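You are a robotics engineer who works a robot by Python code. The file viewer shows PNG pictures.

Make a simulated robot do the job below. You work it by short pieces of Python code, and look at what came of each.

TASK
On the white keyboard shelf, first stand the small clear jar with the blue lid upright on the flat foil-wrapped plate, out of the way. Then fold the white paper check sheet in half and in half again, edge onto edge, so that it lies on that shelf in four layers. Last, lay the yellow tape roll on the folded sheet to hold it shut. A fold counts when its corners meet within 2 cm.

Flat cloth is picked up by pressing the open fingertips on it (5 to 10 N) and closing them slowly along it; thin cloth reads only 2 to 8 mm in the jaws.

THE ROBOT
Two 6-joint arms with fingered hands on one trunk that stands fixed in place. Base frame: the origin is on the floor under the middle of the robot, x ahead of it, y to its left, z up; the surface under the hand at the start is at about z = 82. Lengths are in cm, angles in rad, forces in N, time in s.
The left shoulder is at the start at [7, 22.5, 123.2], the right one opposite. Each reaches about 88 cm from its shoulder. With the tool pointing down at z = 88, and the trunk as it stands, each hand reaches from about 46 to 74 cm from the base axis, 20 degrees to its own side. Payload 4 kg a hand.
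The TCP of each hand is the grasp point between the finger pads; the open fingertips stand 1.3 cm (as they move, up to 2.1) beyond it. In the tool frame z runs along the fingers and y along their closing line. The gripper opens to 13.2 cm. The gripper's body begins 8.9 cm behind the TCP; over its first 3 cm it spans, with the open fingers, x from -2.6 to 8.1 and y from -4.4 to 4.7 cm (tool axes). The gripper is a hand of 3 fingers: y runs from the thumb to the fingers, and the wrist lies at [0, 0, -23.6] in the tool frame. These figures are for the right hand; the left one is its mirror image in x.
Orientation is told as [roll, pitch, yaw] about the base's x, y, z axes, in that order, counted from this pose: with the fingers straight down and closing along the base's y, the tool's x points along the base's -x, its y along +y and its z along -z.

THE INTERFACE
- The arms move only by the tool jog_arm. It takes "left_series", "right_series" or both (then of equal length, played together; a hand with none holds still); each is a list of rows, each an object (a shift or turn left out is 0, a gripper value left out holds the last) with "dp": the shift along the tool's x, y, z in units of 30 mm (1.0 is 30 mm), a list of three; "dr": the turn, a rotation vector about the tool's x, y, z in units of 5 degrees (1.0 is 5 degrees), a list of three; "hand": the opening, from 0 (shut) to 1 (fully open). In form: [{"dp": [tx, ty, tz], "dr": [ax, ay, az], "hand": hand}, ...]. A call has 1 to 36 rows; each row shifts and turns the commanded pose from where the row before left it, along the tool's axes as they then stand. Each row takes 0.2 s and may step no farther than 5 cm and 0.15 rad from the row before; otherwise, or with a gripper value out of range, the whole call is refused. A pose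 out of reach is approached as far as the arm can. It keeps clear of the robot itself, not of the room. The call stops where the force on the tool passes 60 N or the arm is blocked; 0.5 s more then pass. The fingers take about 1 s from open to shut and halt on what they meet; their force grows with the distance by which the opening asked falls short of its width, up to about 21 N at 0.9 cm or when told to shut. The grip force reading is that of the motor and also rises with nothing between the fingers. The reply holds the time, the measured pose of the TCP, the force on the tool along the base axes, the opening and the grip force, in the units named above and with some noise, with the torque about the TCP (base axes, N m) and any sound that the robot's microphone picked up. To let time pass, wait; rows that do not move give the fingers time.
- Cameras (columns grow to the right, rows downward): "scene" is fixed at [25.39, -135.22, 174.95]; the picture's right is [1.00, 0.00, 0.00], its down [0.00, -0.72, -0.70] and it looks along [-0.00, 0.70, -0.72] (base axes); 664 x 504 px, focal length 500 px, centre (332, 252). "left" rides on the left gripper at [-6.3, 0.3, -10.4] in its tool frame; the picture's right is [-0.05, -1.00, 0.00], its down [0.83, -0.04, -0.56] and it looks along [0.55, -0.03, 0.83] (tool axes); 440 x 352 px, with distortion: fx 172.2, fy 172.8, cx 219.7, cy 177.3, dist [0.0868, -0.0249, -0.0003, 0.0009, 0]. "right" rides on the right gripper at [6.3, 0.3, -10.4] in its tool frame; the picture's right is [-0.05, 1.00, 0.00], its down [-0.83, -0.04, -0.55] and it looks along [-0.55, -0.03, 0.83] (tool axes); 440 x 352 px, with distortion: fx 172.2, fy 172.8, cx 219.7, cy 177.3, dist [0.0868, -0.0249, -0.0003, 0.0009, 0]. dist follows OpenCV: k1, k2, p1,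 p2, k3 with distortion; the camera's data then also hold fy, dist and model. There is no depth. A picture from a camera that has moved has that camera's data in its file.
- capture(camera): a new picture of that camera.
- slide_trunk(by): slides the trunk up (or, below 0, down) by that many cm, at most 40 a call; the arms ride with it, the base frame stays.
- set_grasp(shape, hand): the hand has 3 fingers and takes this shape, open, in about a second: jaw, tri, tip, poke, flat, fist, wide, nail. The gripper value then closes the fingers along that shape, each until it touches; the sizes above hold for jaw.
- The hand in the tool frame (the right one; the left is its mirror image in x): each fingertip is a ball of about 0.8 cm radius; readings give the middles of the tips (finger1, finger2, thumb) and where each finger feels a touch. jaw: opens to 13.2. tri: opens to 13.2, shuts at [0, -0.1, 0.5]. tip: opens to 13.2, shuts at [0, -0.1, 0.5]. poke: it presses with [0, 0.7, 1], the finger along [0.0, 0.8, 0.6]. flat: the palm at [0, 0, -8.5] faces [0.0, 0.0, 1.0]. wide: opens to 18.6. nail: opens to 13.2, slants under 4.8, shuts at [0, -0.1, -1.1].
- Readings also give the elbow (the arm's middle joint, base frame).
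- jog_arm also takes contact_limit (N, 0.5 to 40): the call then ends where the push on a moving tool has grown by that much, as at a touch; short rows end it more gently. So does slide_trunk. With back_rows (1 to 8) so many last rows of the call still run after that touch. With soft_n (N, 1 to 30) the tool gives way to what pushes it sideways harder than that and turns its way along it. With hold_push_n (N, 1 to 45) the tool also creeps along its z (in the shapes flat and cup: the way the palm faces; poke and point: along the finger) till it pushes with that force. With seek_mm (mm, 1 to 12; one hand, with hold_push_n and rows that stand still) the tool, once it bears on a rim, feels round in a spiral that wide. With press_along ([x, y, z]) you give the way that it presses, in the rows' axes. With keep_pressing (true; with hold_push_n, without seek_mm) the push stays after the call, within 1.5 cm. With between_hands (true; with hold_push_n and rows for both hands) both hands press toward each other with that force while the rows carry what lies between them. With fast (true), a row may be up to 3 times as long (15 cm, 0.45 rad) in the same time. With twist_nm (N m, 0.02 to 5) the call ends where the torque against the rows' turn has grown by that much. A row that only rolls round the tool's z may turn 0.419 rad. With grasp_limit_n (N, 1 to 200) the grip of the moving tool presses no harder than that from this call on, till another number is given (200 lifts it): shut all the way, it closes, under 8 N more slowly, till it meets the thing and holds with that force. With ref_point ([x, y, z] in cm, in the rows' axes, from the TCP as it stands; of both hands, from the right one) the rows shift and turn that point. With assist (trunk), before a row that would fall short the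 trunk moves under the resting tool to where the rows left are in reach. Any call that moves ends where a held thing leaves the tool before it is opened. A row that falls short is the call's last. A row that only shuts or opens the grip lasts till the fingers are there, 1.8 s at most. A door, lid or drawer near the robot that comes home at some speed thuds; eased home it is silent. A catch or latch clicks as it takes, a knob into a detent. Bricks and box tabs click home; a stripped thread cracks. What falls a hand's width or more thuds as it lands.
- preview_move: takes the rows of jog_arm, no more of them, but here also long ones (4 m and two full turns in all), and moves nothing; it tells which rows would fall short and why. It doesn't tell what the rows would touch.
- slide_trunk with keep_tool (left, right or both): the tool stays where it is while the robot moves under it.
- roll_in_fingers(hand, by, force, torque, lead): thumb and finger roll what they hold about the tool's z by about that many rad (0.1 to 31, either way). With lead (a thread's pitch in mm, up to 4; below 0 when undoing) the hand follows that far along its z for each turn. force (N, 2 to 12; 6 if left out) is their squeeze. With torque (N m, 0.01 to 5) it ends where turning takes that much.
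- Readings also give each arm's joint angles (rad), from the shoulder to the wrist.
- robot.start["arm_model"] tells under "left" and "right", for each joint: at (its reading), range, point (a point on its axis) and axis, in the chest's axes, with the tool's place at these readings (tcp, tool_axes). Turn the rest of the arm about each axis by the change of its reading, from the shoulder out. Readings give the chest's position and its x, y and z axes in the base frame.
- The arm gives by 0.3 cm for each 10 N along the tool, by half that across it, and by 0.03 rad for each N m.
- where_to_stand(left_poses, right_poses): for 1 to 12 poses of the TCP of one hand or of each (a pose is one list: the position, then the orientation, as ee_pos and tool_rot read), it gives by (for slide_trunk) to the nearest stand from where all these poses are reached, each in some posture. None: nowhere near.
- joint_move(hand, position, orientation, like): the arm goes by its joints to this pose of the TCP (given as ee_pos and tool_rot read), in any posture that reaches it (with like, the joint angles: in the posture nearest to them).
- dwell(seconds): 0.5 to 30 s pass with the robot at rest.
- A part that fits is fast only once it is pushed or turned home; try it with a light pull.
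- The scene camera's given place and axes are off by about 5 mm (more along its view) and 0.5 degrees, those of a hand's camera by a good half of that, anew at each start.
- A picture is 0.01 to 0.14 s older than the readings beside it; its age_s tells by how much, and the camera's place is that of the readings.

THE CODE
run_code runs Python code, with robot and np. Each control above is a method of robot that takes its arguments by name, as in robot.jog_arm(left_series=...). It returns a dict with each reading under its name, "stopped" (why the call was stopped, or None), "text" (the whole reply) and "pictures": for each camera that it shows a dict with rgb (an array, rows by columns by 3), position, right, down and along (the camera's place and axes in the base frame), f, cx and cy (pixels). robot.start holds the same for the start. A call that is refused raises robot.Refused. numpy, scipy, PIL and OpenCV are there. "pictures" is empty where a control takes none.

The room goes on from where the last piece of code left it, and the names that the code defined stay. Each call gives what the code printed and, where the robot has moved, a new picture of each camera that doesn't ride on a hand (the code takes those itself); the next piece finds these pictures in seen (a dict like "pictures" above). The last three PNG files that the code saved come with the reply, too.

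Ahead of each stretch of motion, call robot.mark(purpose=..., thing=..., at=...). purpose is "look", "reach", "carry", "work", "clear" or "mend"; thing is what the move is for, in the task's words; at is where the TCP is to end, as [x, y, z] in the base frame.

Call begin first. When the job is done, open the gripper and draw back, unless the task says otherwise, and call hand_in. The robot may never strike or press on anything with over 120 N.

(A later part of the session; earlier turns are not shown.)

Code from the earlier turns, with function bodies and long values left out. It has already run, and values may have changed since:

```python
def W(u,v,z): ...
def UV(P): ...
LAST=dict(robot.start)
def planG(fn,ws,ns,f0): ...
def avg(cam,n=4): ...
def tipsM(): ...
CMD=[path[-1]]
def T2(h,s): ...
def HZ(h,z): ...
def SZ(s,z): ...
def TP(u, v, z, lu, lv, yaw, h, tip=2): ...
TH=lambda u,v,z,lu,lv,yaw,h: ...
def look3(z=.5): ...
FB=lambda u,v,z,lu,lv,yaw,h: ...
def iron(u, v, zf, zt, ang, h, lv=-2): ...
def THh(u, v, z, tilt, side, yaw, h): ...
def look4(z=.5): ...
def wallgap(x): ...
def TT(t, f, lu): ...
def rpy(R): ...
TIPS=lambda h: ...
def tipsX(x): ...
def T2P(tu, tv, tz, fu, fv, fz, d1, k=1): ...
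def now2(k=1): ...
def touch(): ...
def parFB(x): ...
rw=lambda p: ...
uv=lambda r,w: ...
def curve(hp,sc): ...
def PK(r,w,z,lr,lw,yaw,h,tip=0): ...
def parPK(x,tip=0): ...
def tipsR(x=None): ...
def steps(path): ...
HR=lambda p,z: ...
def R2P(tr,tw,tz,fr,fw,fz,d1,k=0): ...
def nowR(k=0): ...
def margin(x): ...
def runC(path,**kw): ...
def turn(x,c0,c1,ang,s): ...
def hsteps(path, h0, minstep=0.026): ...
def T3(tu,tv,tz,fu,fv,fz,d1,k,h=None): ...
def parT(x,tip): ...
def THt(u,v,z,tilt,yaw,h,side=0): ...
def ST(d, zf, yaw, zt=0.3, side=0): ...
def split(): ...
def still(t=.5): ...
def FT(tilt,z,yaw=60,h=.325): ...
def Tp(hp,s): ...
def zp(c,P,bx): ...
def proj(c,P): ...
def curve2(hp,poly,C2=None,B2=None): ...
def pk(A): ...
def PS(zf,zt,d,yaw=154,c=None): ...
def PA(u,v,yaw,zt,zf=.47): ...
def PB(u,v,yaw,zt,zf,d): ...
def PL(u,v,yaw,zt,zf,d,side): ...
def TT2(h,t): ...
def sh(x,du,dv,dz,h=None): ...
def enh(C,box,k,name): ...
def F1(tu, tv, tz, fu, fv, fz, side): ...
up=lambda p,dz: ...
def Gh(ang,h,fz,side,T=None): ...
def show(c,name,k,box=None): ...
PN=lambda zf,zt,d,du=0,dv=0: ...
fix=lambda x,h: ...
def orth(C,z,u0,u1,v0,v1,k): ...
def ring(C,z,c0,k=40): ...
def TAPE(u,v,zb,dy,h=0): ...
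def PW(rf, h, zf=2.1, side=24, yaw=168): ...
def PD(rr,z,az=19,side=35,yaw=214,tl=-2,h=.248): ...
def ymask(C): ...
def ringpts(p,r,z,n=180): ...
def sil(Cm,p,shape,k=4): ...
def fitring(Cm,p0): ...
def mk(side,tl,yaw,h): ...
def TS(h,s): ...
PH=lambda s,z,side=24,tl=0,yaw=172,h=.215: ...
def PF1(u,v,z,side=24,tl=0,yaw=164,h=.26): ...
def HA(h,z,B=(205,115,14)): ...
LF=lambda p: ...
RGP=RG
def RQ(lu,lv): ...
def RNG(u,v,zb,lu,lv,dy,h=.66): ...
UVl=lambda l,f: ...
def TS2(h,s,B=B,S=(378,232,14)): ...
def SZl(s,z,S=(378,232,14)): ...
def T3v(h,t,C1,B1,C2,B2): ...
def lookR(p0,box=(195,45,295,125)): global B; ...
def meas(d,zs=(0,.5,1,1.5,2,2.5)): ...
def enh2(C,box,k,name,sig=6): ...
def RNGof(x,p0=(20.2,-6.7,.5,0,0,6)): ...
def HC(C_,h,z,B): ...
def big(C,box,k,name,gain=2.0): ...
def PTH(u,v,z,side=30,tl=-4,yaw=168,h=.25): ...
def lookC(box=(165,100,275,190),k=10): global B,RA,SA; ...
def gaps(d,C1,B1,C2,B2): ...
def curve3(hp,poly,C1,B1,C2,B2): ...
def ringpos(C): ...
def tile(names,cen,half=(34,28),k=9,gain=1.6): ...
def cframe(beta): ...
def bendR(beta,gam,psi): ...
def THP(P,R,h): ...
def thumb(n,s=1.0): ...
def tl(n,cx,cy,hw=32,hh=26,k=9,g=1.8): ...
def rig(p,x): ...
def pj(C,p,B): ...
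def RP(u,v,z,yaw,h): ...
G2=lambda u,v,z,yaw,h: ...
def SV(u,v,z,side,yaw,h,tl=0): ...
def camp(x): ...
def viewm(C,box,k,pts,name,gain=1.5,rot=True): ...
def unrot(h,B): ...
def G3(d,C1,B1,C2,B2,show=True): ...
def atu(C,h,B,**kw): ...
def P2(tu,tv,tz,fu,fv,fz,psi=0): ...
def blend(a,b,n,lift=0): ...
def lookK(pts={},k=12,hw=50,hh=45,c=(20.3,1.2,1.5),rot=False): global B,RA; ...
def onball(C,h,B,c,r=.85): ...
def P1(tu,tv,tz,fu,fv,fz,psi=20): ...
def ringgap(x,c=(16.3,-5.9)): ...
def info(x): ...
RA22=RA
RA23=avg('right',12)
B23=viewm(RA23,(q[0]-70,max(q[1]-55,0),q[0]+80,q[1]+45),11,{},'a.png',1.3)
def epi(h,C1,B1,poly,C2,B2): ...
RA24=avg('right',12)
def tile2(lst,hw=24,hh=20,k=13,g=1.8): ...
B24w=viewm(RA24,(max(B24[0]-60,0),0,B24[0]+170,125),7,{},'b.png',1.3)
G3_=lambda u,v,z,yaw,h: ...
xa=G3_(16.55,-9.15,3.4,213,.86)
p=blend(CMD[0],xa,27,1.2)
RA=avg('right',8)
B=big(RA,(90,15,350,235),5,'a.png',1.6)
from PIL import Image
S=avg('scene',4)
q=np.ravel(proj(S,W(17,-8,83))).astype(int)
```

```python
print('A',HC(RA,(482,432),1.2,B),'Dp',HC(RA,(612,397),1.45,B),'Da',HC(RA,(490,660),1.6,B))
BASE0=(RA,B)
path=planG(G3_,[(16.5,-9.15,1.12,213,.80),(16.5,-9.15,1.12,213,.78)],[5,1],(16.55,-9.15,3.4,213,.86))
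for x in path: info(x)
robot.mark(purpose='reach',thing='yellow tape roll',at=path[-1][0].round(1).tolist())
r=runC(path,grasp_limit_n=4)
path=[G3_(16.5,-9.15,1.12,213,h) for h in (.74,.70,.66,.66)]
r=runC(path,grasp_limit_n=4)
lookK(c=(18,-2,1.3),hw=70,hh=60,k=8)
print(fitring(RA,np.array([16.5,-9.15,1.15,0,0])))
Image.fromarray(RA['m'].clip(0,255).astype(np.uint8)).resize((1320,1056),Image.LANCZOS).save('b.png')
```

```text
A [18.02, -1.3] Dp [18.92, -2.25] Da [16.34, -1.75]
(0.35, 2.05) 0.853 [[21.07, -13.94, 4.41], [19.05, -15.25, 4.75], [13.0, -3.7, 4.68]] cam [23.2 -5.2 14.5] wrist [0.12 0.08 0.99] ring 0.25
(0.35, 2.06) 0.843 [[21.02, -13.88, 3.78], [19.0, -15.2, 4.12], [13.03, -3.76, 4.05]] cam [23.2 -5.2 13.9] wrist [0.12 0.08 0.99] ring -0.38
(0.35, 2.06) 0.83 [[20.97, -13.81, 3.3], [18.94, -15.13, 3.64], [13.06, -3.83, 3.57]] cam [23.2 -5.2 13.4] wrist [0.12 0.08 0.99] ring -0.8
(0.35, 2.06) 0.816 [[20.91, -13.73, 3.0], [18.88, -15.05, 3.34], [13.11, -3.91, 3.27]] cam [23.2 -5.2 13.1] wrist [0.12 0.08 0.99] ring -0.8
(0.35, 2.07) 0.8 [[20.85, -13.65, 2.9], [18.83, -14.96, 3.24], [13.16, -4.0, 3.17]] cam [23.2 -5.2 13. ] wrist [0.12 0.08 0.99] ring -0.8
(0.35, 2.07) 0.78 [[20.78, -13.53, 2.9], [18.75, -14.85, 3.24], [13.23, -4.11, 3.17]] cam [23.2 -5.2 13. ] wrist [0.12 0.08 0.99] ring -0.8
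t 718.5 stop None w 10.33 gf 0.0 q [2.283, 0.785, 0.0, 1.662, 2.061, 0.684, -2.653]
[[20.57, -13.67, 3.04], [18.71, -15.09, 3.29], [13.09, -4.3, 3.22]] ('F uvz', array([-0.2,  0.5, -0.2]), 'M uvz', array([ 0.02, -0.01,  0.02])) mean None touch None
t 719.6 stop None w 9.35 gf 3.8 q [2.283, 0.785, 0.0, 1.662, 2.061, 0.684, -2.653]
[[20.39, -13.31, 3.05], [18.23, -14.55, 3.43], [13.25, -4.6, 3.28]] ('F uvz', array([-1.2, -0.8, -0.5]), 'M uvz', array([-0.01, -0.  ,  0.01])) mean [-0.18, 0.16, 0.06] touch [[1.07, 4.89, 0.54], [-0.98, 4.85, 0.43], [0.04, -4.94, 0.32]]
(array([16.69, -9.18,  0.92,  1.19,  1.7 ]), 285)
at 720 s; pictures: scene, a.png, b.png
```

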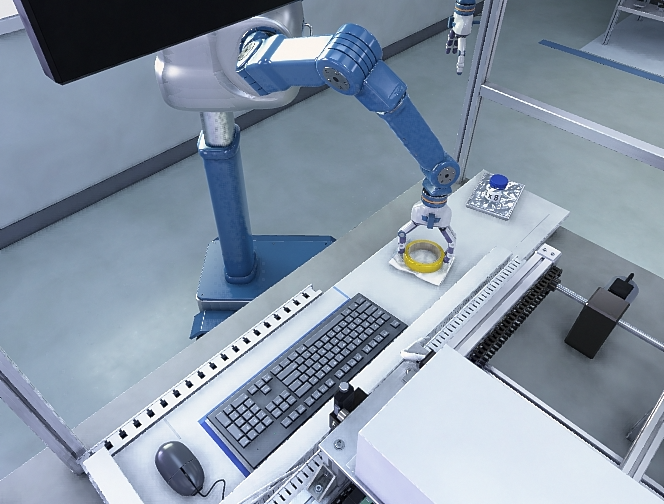

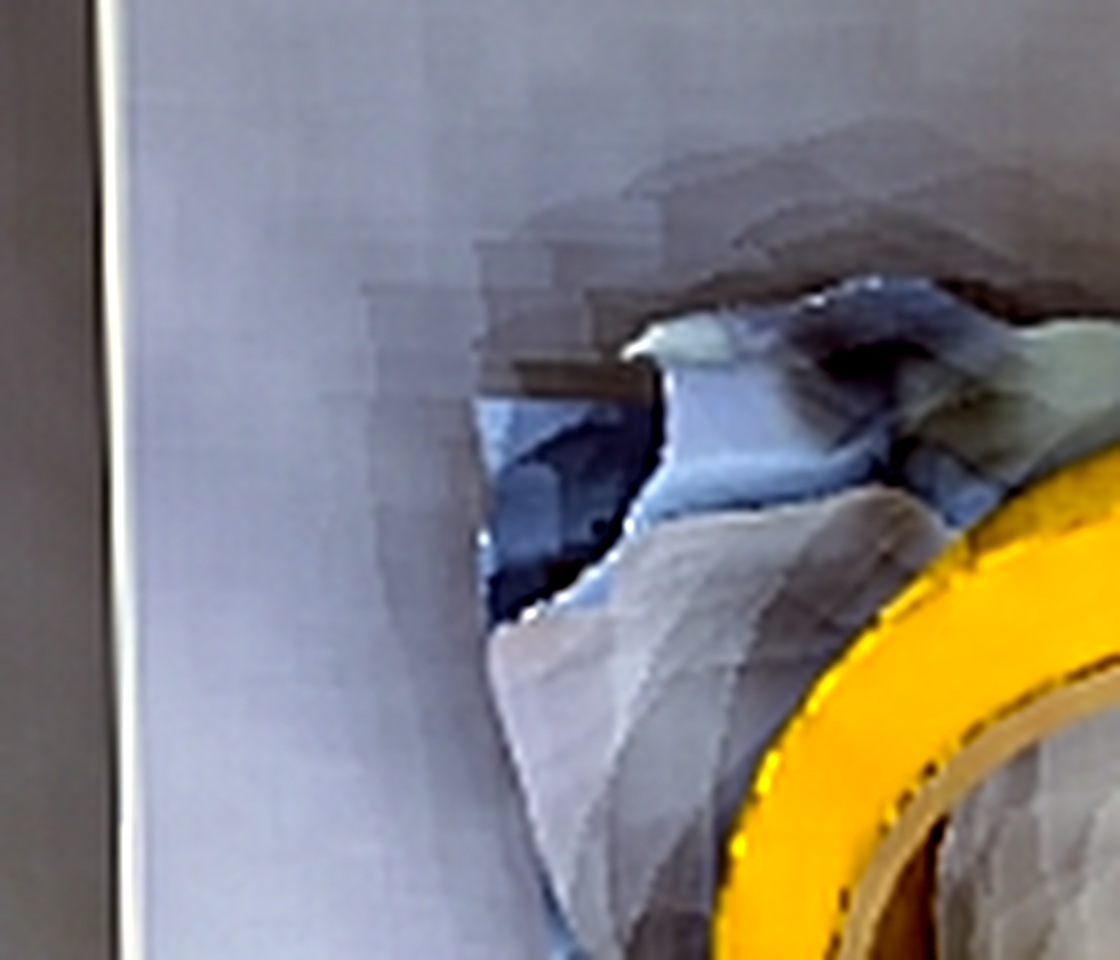

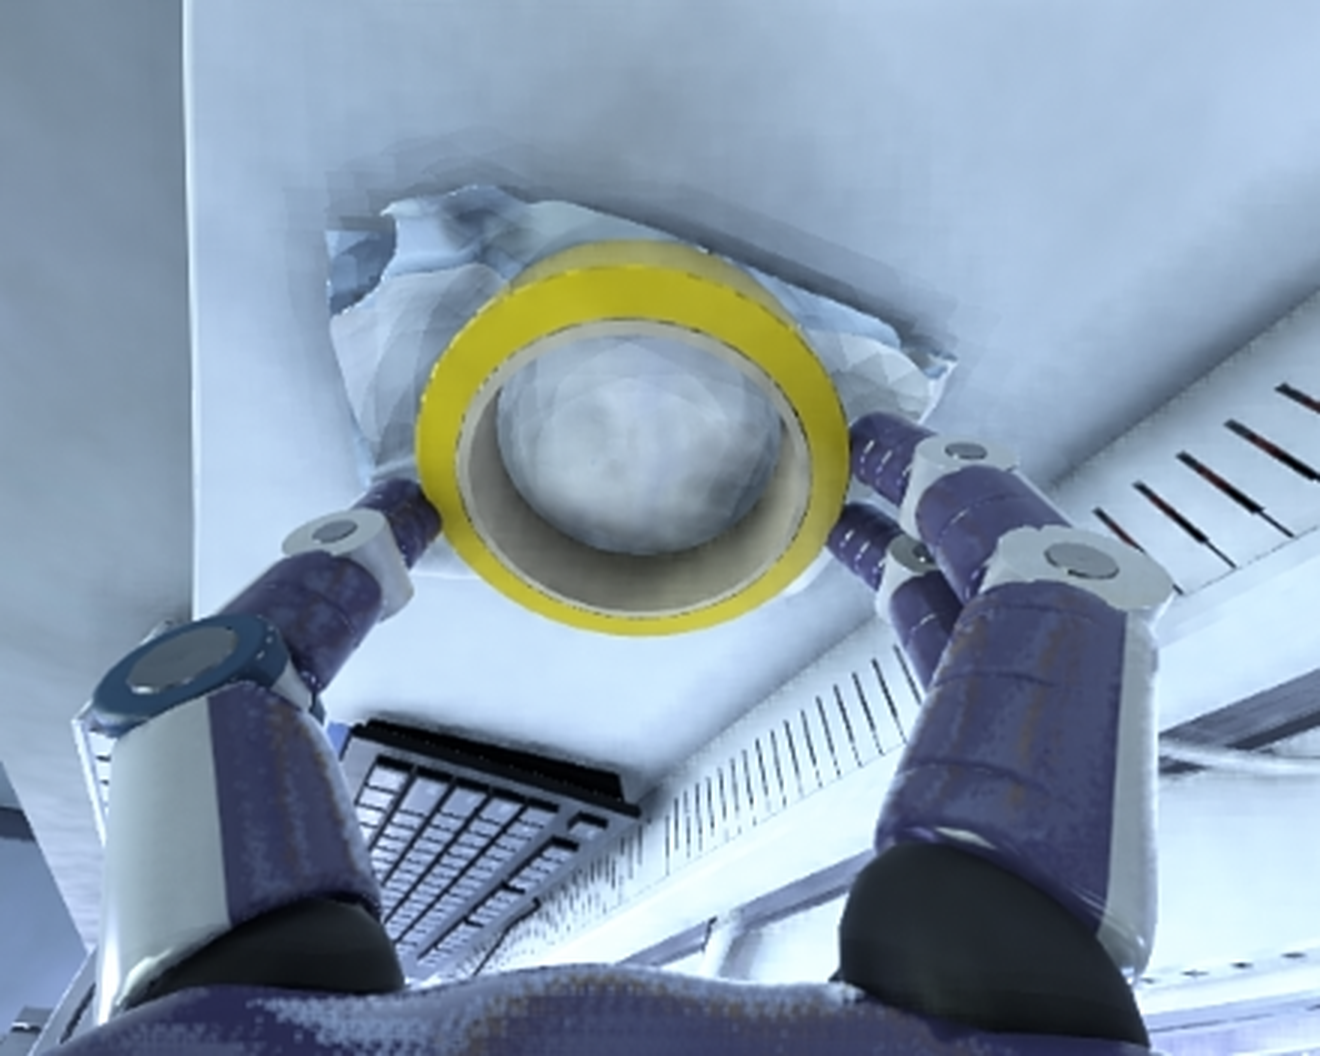

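```python
print('A',HC(RA,(478,400),1.2,B),'Dp',HC(RA,(622,353),1.45,B),'Da',HC(RA,(488,635),1.6,B),'Ap?',HC(RA,(482,540),.92,B))
BASE1=(RA,B)
path=planG(G3_,[(16.5,-9.15,2.4,213,.66)],[4],(16.5,-9.15,1.12,213,.66))
robot.mark(purpose='mend',thing='yellow tape roll',at=path[-1][0].round(1).tolist())
r=runC(path+[path[-1]],grasp_limit_n=4)
lookK(c=(18,-2,1.3),hw=70,hh=60,k=8)
print(fitring(RA,np.array([16.5,-9.15,2.3,0,0])))
Image.fromarray(RA['m'].clip(0,255).astype(np.uint8)).resize((1320,1056),Image.LANCZOS).save('b.png')
S=avg('scene',4)
big(S,(421-60,256-45,421+60,256+45),8,'c.png',1.3)
```

```text
A [18.22, -1.35] Dp [19.18, -2.27] Da [16.67, -1.74] Ap? [17.03, -1.38]
t 720.7 stop None w 9.35 gf 4.2 q [2.323, 0.794, 0.0, 1.674, 2.056, 0.717, -2.653]
[[20.59, -13.27, 4.37], [18.43, -14.51, 4.75], [13.45, -4.56, 4.58]] ('F uvz', array([ 0.4,  0. , -0.3]), 'M uvz', array([-0.02, -0.01,  0.  ])) mean None touch [[1.07, 4.92, 0.54], [-0.96, 4.8, 0.52], [0.07, -5.03, 0.34]]
(array([16.72, -9.09,  2.13,  0.89,  1.47]), 290)
at 721 s; pictures: scene, a.png, b.png, c.png
```

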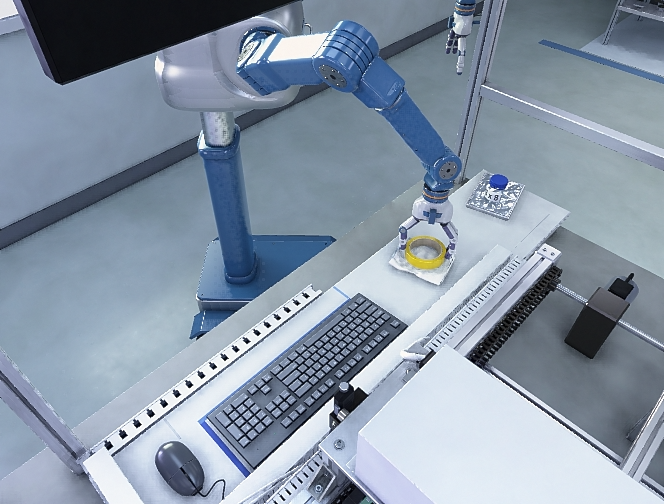

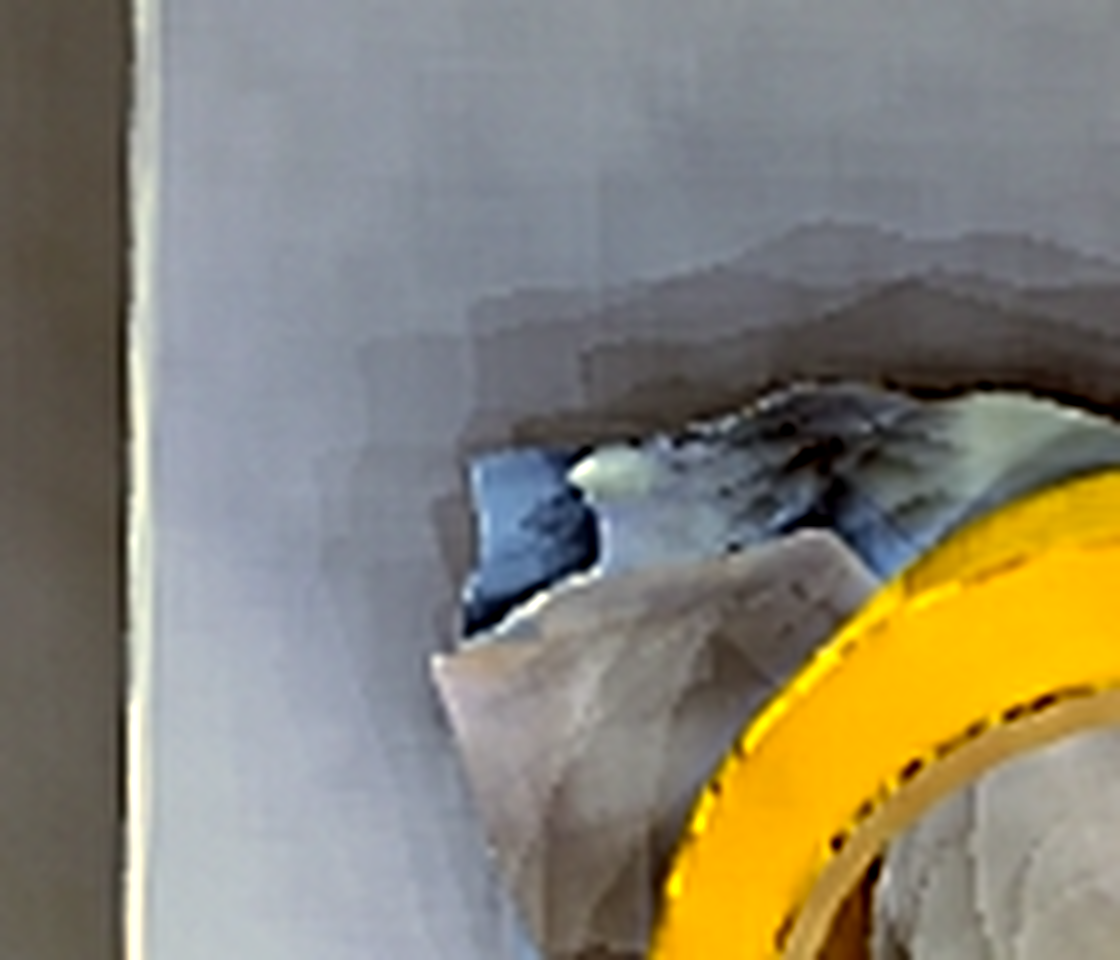

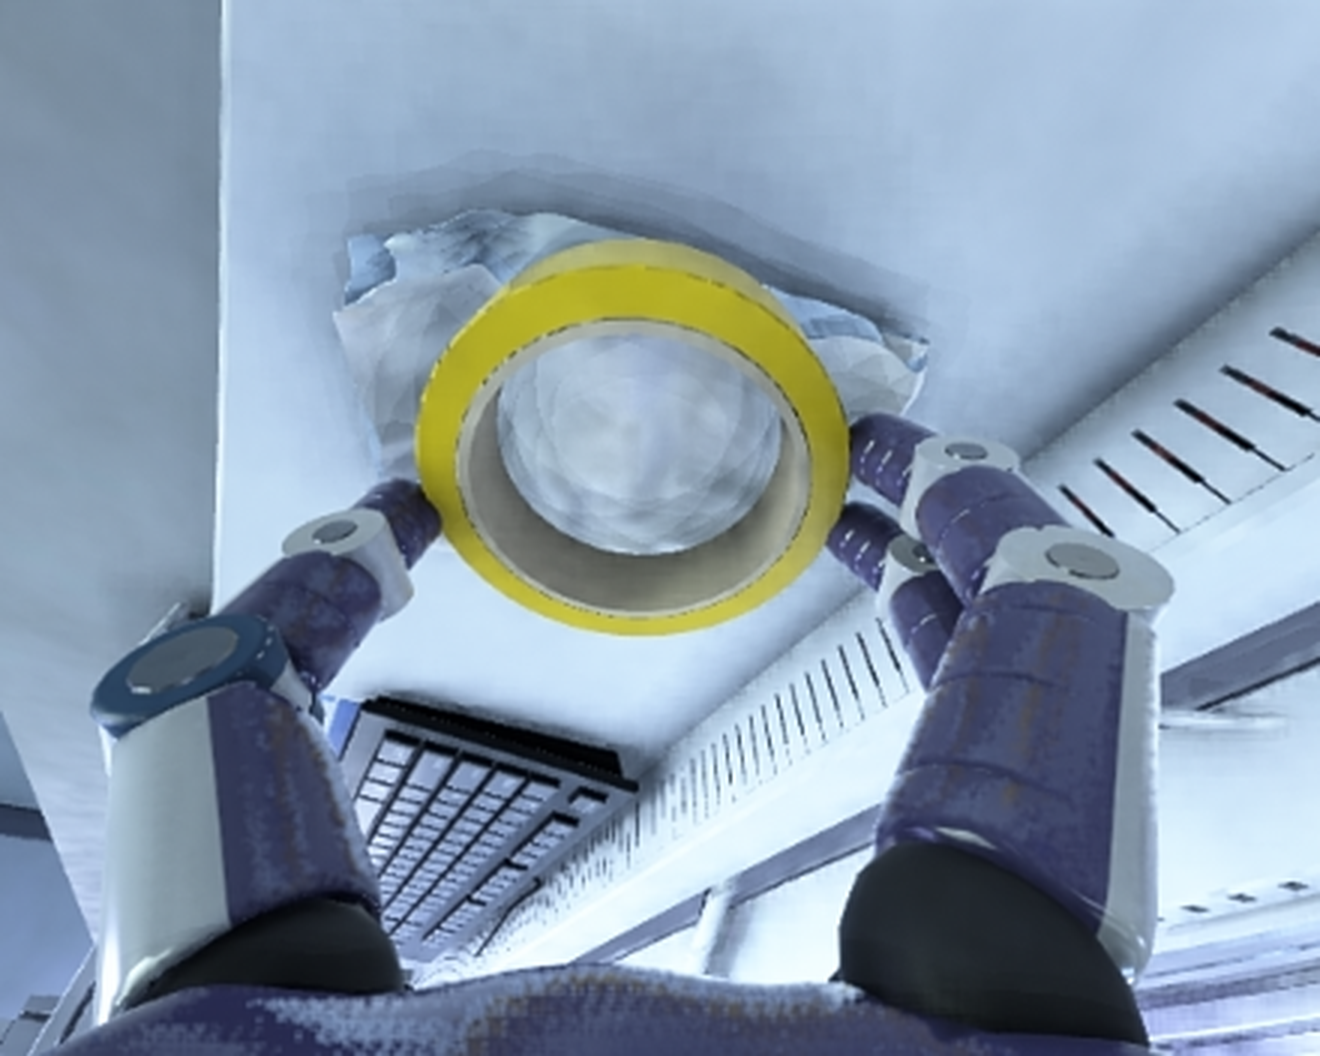

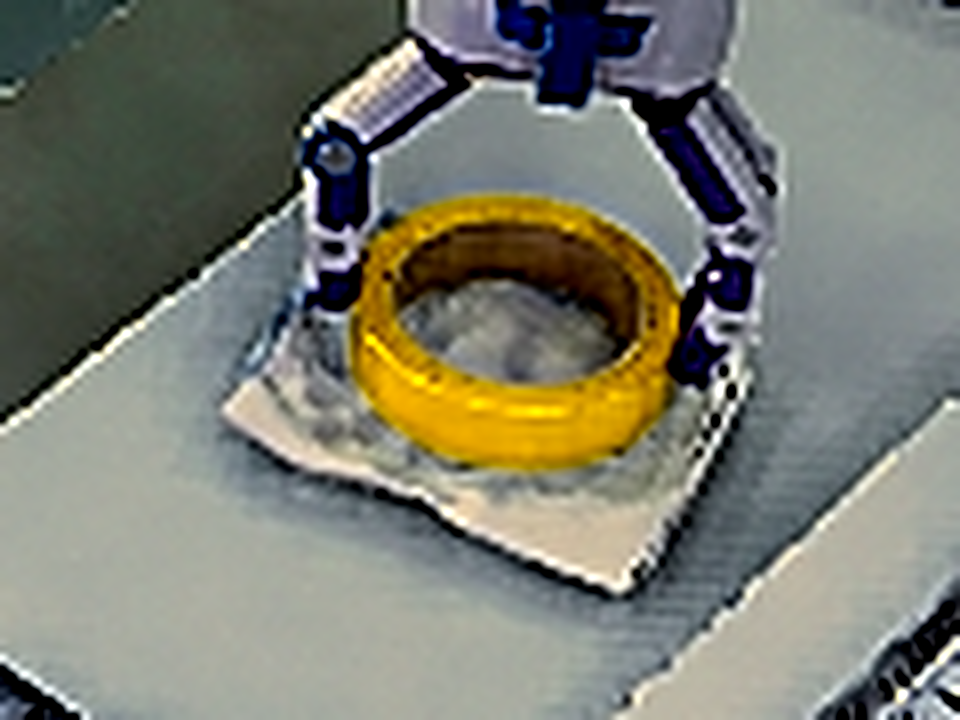

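```python
print('A',HC(RA,(470,460),1.2,B),'Dp',HC(RA,(568,475),1.45,B),HC(RA,(568,475),2.45,B),'Da',HC(RA,(432,660),2.6,B))
path=planG(G3_,[(16.1,-9.08,1.95,216,.66),(15.7,-9.0,1.45,219,.66),(15.3,-8.95,1.12,222,.66)],[3,3,4],(16.5,-9.15,2.4,213,.66))
print(min(margin(x)[0] for x in path),steps(path),[wallgap(x) for x in path[-2:]])
robot.mark(purpose='mend',thing='yellow tape roll on the folded sheet',at=path[-1][0].round(1).tolist())
r=runC(path+[path[-1]]*2,grasp_limit_n=4)
lookK(c=(16.5,-2,1.3),hw=70,hh=60,k=8)
print(fitring(RA,np.array([15.4,-9.0,1.1,0,0])))
Image.fromarray(RA['m'].clip(0,255).astype(np.uint8)).resize((1320,1056),Image.LANCZOS).save('b.png')
S=avg('scene',4)
big(S,(421-60,256-45,421+60,256+45),8,'c.png',1.3)
```

```text
A [17.76, -1.24] Dp [18.17, -2.01] [18.61, -2.29] Da [16.73, -1.64]
0.25 0.018 [5.59, 5.63]
t 723.2 stop None w 9.35 gf 3.6 q [2.334, 0.869, 0.0, 1.709, 1.93, 0.695, -2.751]
[[19.81, -12.45, 3.04], [17.86, -14.02, 3.42], [11.37, -4.99, 3.21]] ('F uvz', array([1. , 0.1, 0.2]), 'M uvz', array([-0.01,  0.01,  0.01])) mean [-0.13, 0.1, -0.16] touch [[1.12, 4.97, 0.46], [-0.97, 4.77, 0.53], [0.08, -5.01, 0.33]]
(array([15.24, -8.91,  1.03, -0.22,  1.69]), 314)
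at 723 s; pictures: scene, a.png, b.png, c.png
```

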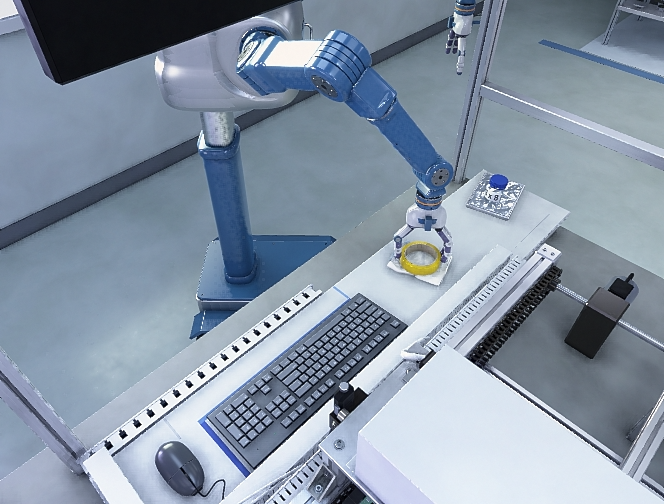

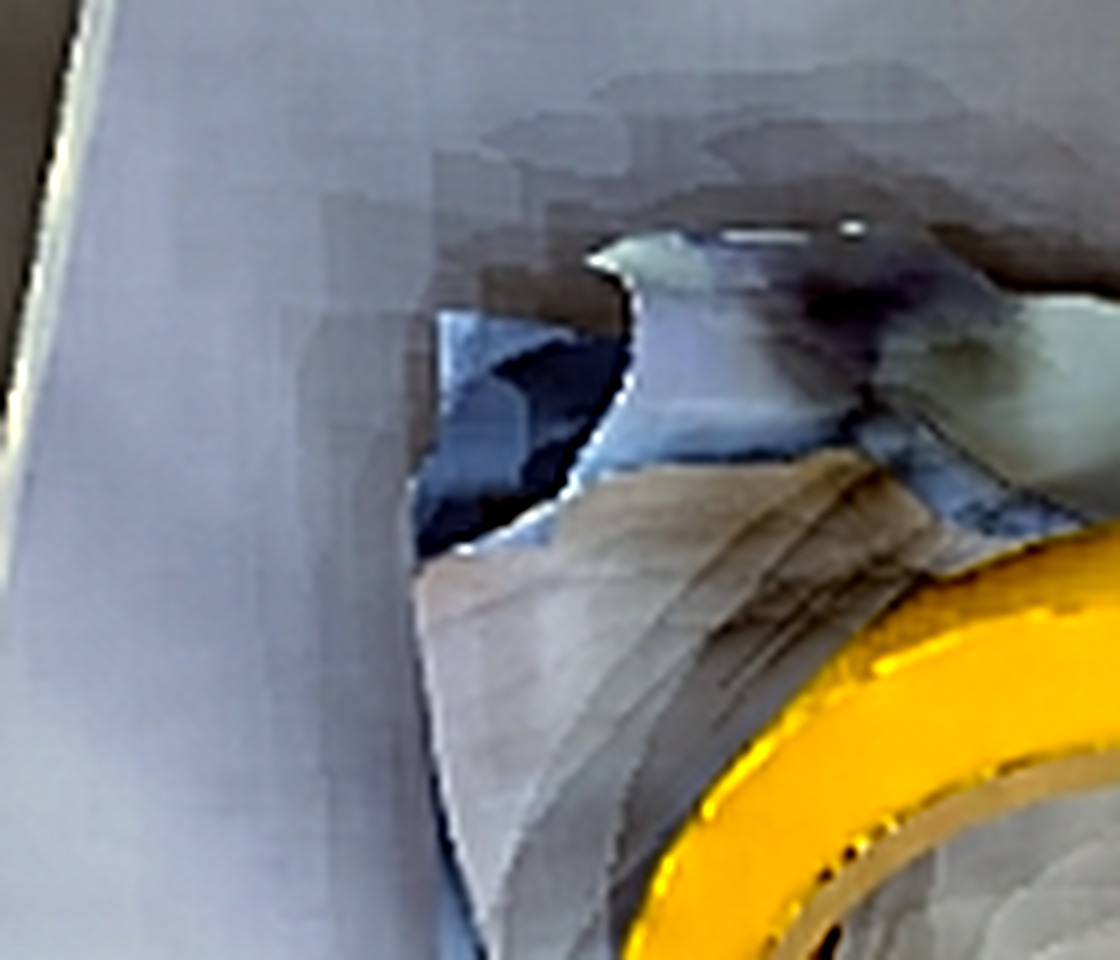

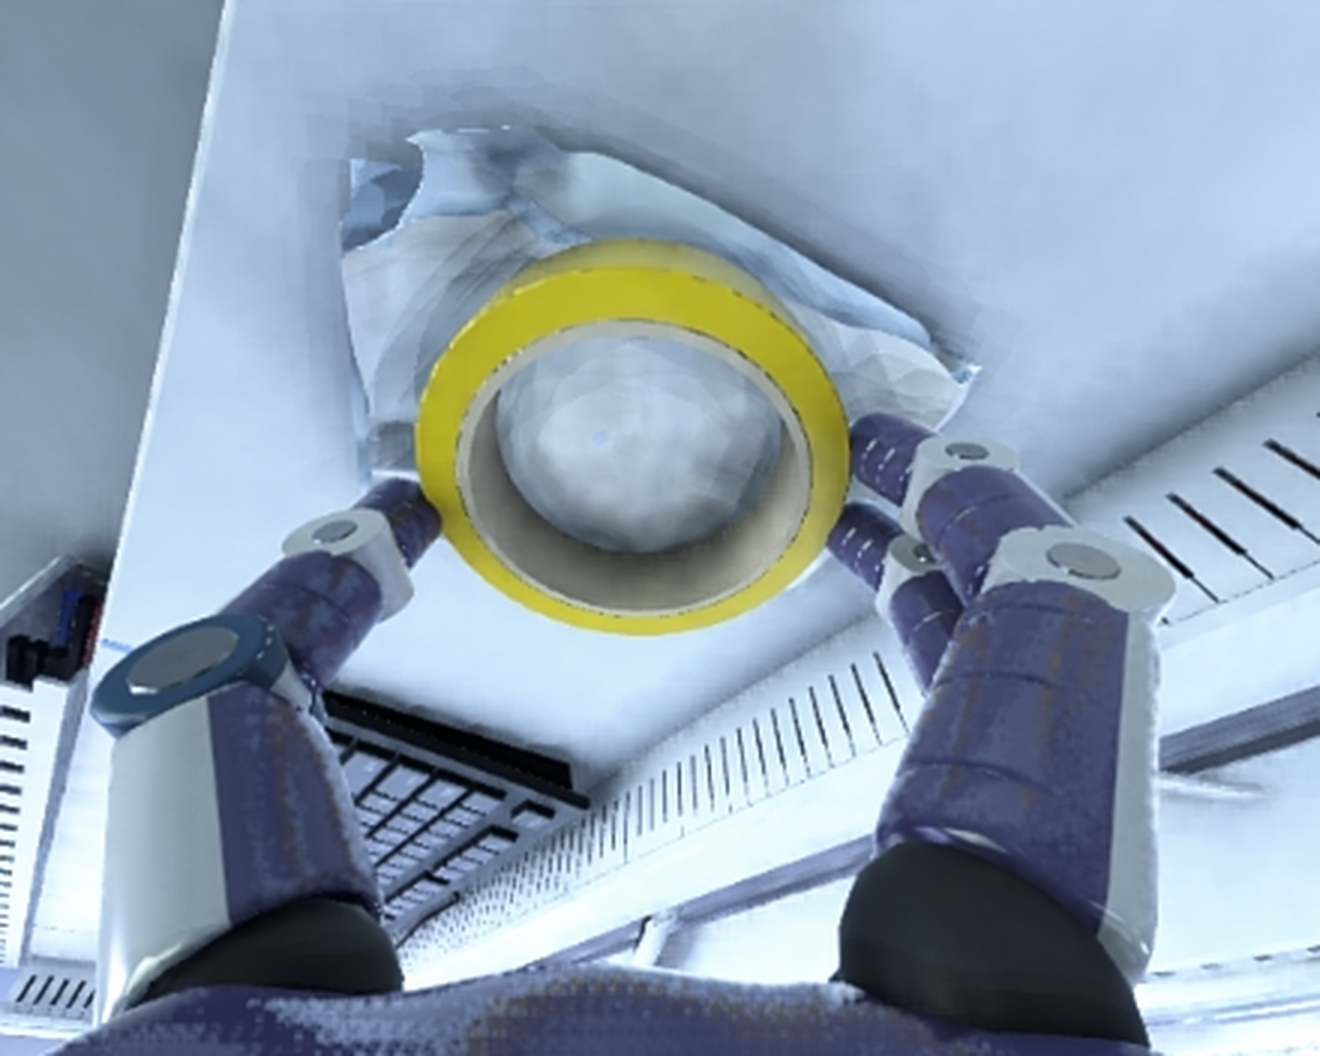

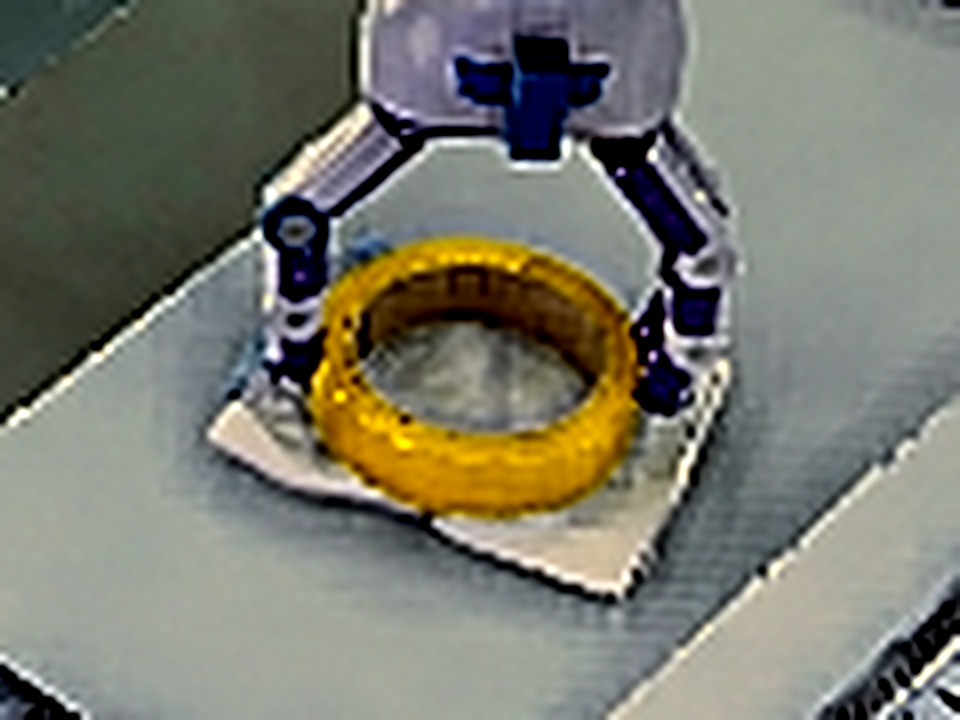

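```python
def offs(C_,B_,a,dp,ap,da):
    A=np.array(HC(C_,a,1.2,B_));Dp=np.array(HC(C_,dp,1.45,B_));Ap=np.array(HC(C_,ap,.92,B_));Da=np.array(HC(C_,da,1.6,B_))
    print('A',A,'Dp-A',(Dp-A).round(2),'Ap-A',(Ap-A).round(2),'Da-A',(Da-A).round(2),'|Ap-Dp|2D %.2f'%np.linalg.norm(Ap-Dp))
offs(RA,B,(440,312),(588,260),(410,485),(415,572))
offs(*BASE1,(478,400),(622,353),(482,540),(488,635))
offs(*BASE0,(482,432),(612,397),(476,580),(490,660))
BASE2=(RA,B)
lookK(c=(17.5,-1.8,1.3),hw=30,hh=27,k=18)
print(camp(CMD[0]))
```

```text
A [16.94 -0.97] Dp-A [ 1.01 -0.72] Ap-A [-1.34 -0.06] Da-A [-1.57 -0.43] |Ap-Dp|2D 2.44
A [18.22 -1.35] Dp-A [ 0.96 -0.92] Ap-A [-1.19 -0.03] Da-A [-1.55 -0.39] |Ap-Dp|2D 2.33
A [18.02 -1.3 ] Dp-A [ 0.9  -0.95] Ap-A [-1.36 -0.04] Da-A [-1.68 -0.45] |Ap-Dp|2D 2.44
[21.3 -4.  13. ]
at 723 s; pictures: a.png
```

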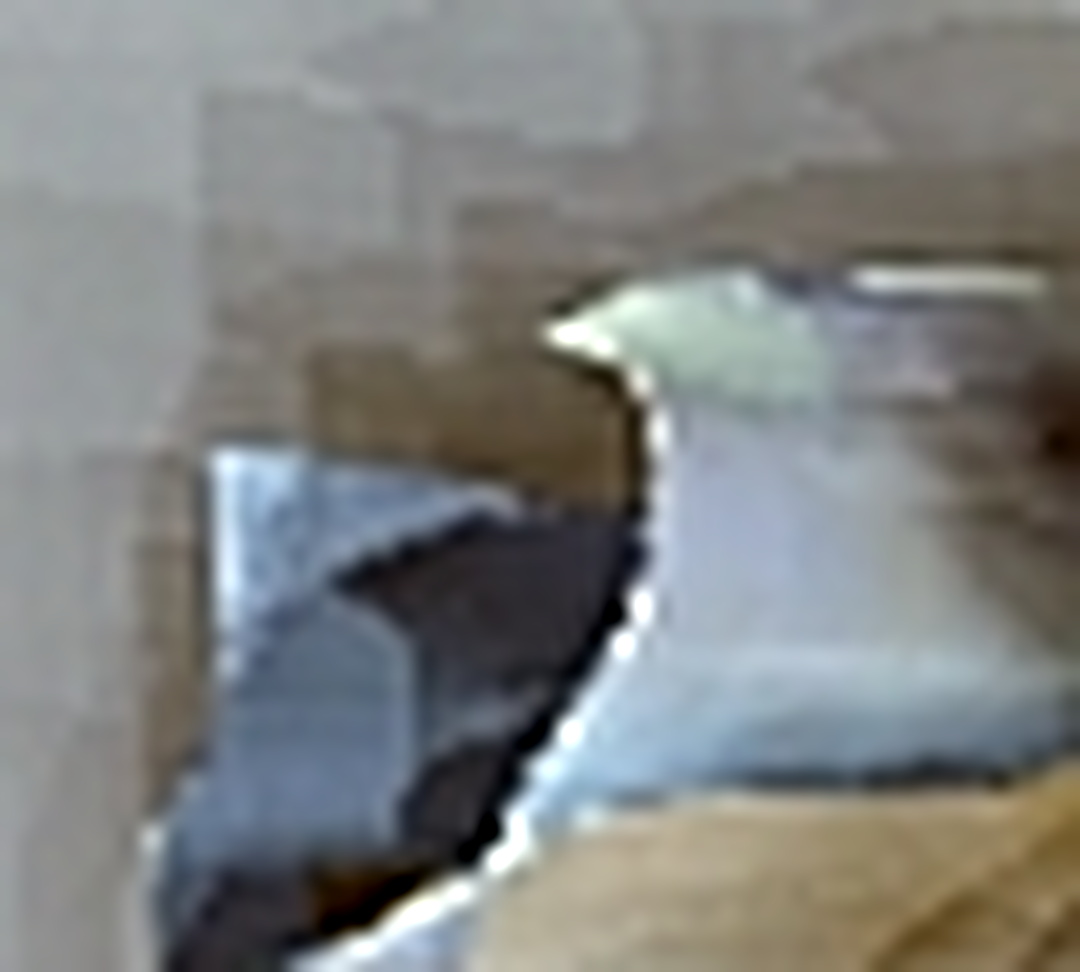

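```python
pts={'A':(18.58,2.66,1.2),'Ap':(17.37,2.21,.92),'Dp':(19.45,1.65,1.45),'D':(18.3,1.4,1.85)}
for nm,C_,f in (('22',RA22,'a.png'),('23',RA23,'b.png'),('24',RA24,'c.png')):
    q=np.ravel(proj(C_,W(18.3,1.5,83.3))).astype(int);print(nm,(UV(np.array(C_['position']))-[0,0,82.15]).round(1),q)
    viewm(C_,(max(q[0]-75,0),max(q[1]-50,0),q[0]+75,q[1]+50),9,pts,f,1.6,True)
```

```text
22 [25.6  0.4 13.3] [215 140]
23 [25.9  3.9  3.6] [185  81]
24 [21.2  7.9  4.8] [287  41]
at 723 s; pictures: a.png, b.png, c.png
```

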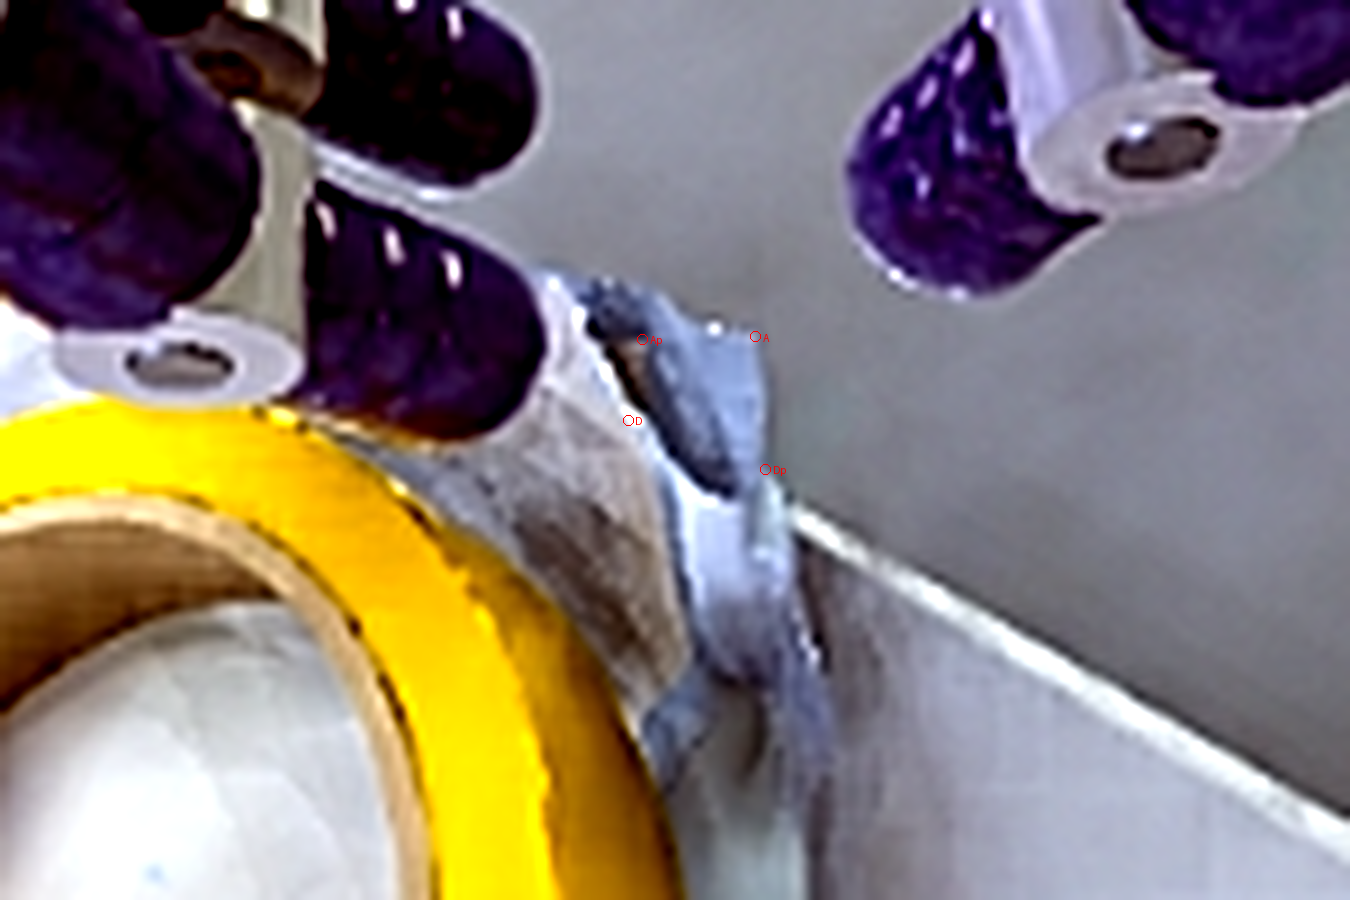

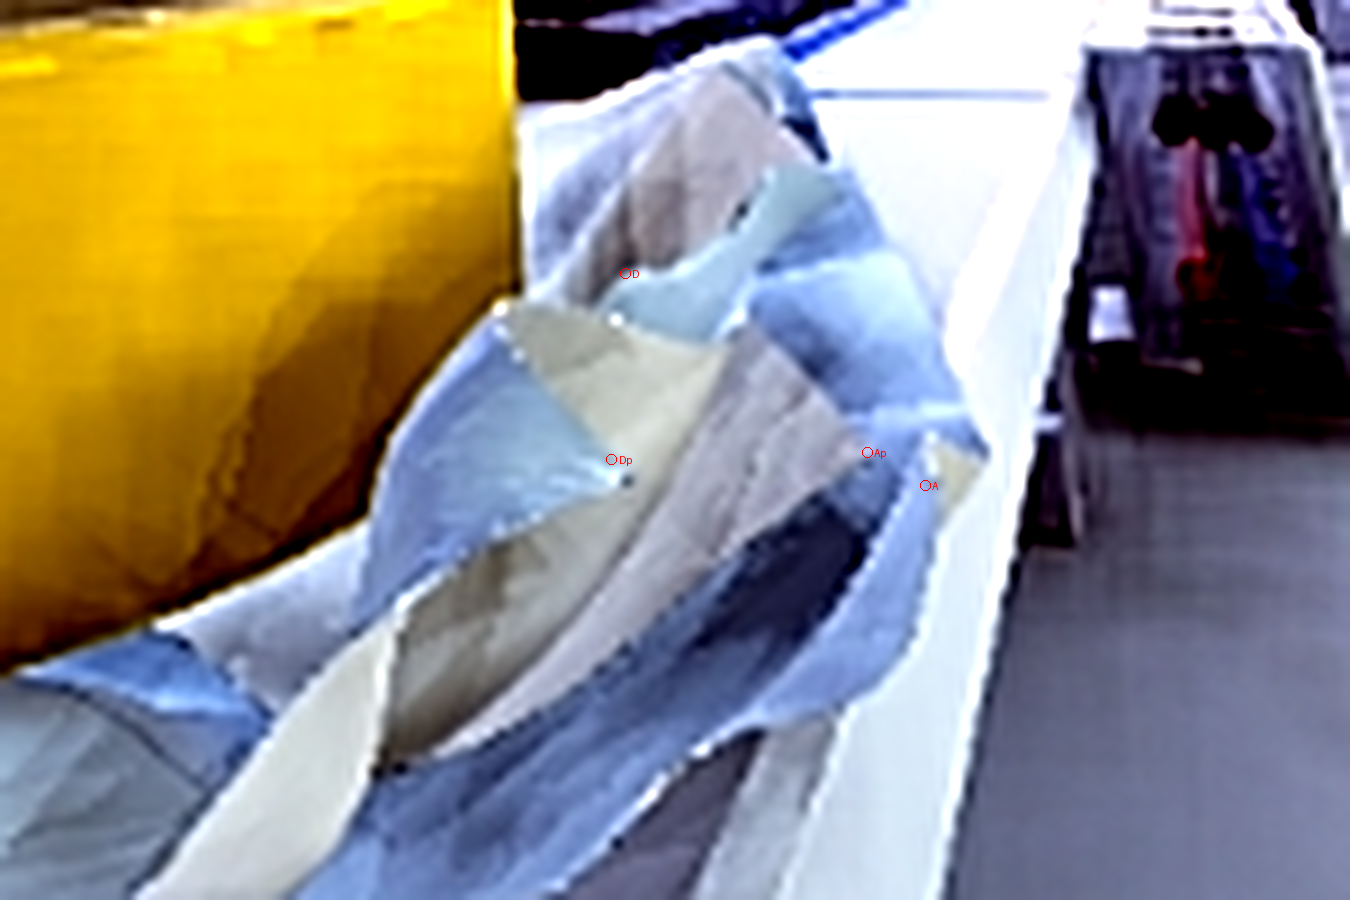

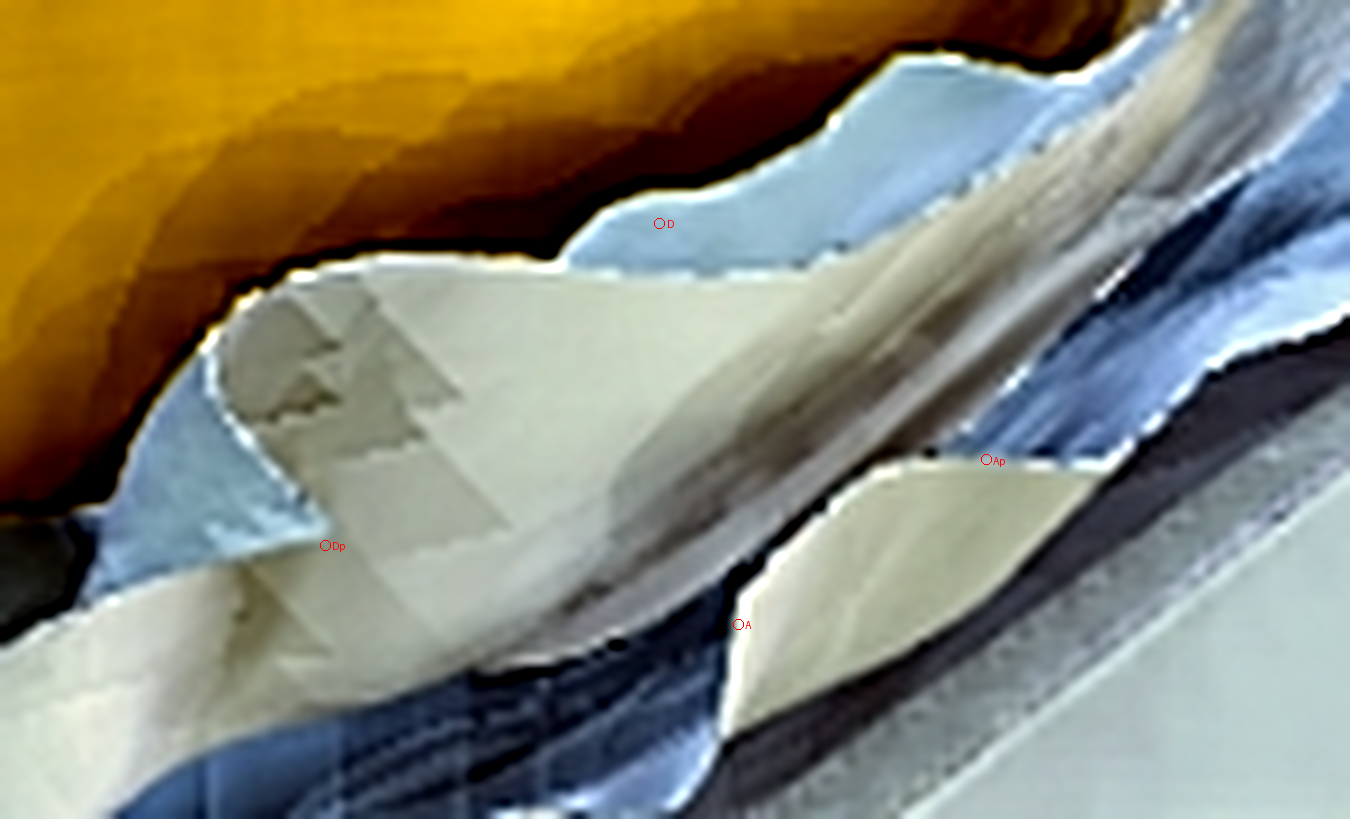

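```python
B23=(110,31,9,(1350,900));B24=(212,0,9,(1350,819));B22=(140,90,9,(1350,900))
P=G3({'Dp':((628,482),(328,527)),'T':((500,310),(215,345)),'V1':((400,605),(90,600)),'LP':((380,770),(190,750)),'A':((930,437),(740,595)),'Ap':((868,460),(945,455)),'fe2':((615,320),(560,265)),'fe3':((735,335),(820,265)),'Da':((850,175),(905,55))},RA23,B23,RA24,B24,show=False)
def pk(p,A,fe):
    a=np.radians(fe);d=np.array(p[:2])-np.array(A[:2]);return np.round([d@[np.sin(a),-np.cos(a)],d@[np.cos(a),np.sin(a)],p[2]],2)
for n,p in P.items(): print(n,pk(p,P['A'],116))
Image.fromarray(BASE2[0]['m'].clip(0,255).astype(np.uint8)).resize((1320,1056),Image.LANCZOS).save('b.png')
```

```text
Dp [19.46, 1.68, 1.44] 0.07
T [19.71, 1.34, 2.02] 0.01
V1 [19.92, 0.9, 1.14] 0.09
LP [19.55, 0.6, 0.39] 0.06
A [18.6, 2.72, 1.36] 0.03
Ap [17.56, 2.23, 0.99] 0.04
fe2 [18.67, 1.44, 1.8] 0.06
fe3 [17.8, 1.73, 1.55] 0.06
Da [17.78, 2.34, 2.35] 0.13
Dp [ 0.32 -1.31  1.44]
T [ 0.39 -1.73  2.02]
V1 [ 0.39 -2.21  1.14]
LP [-0.08 -2.32  0.39]
A [0.   0.   1.36]
Ap [-1.15  0.02  0.99]
fe2 [-0.5  -1.18  1.8 ]
fe3 [-1.15 -0.54  1.55]
Da [-0.9   0.02  2.35]
at 723 s; pictures: b.png
```

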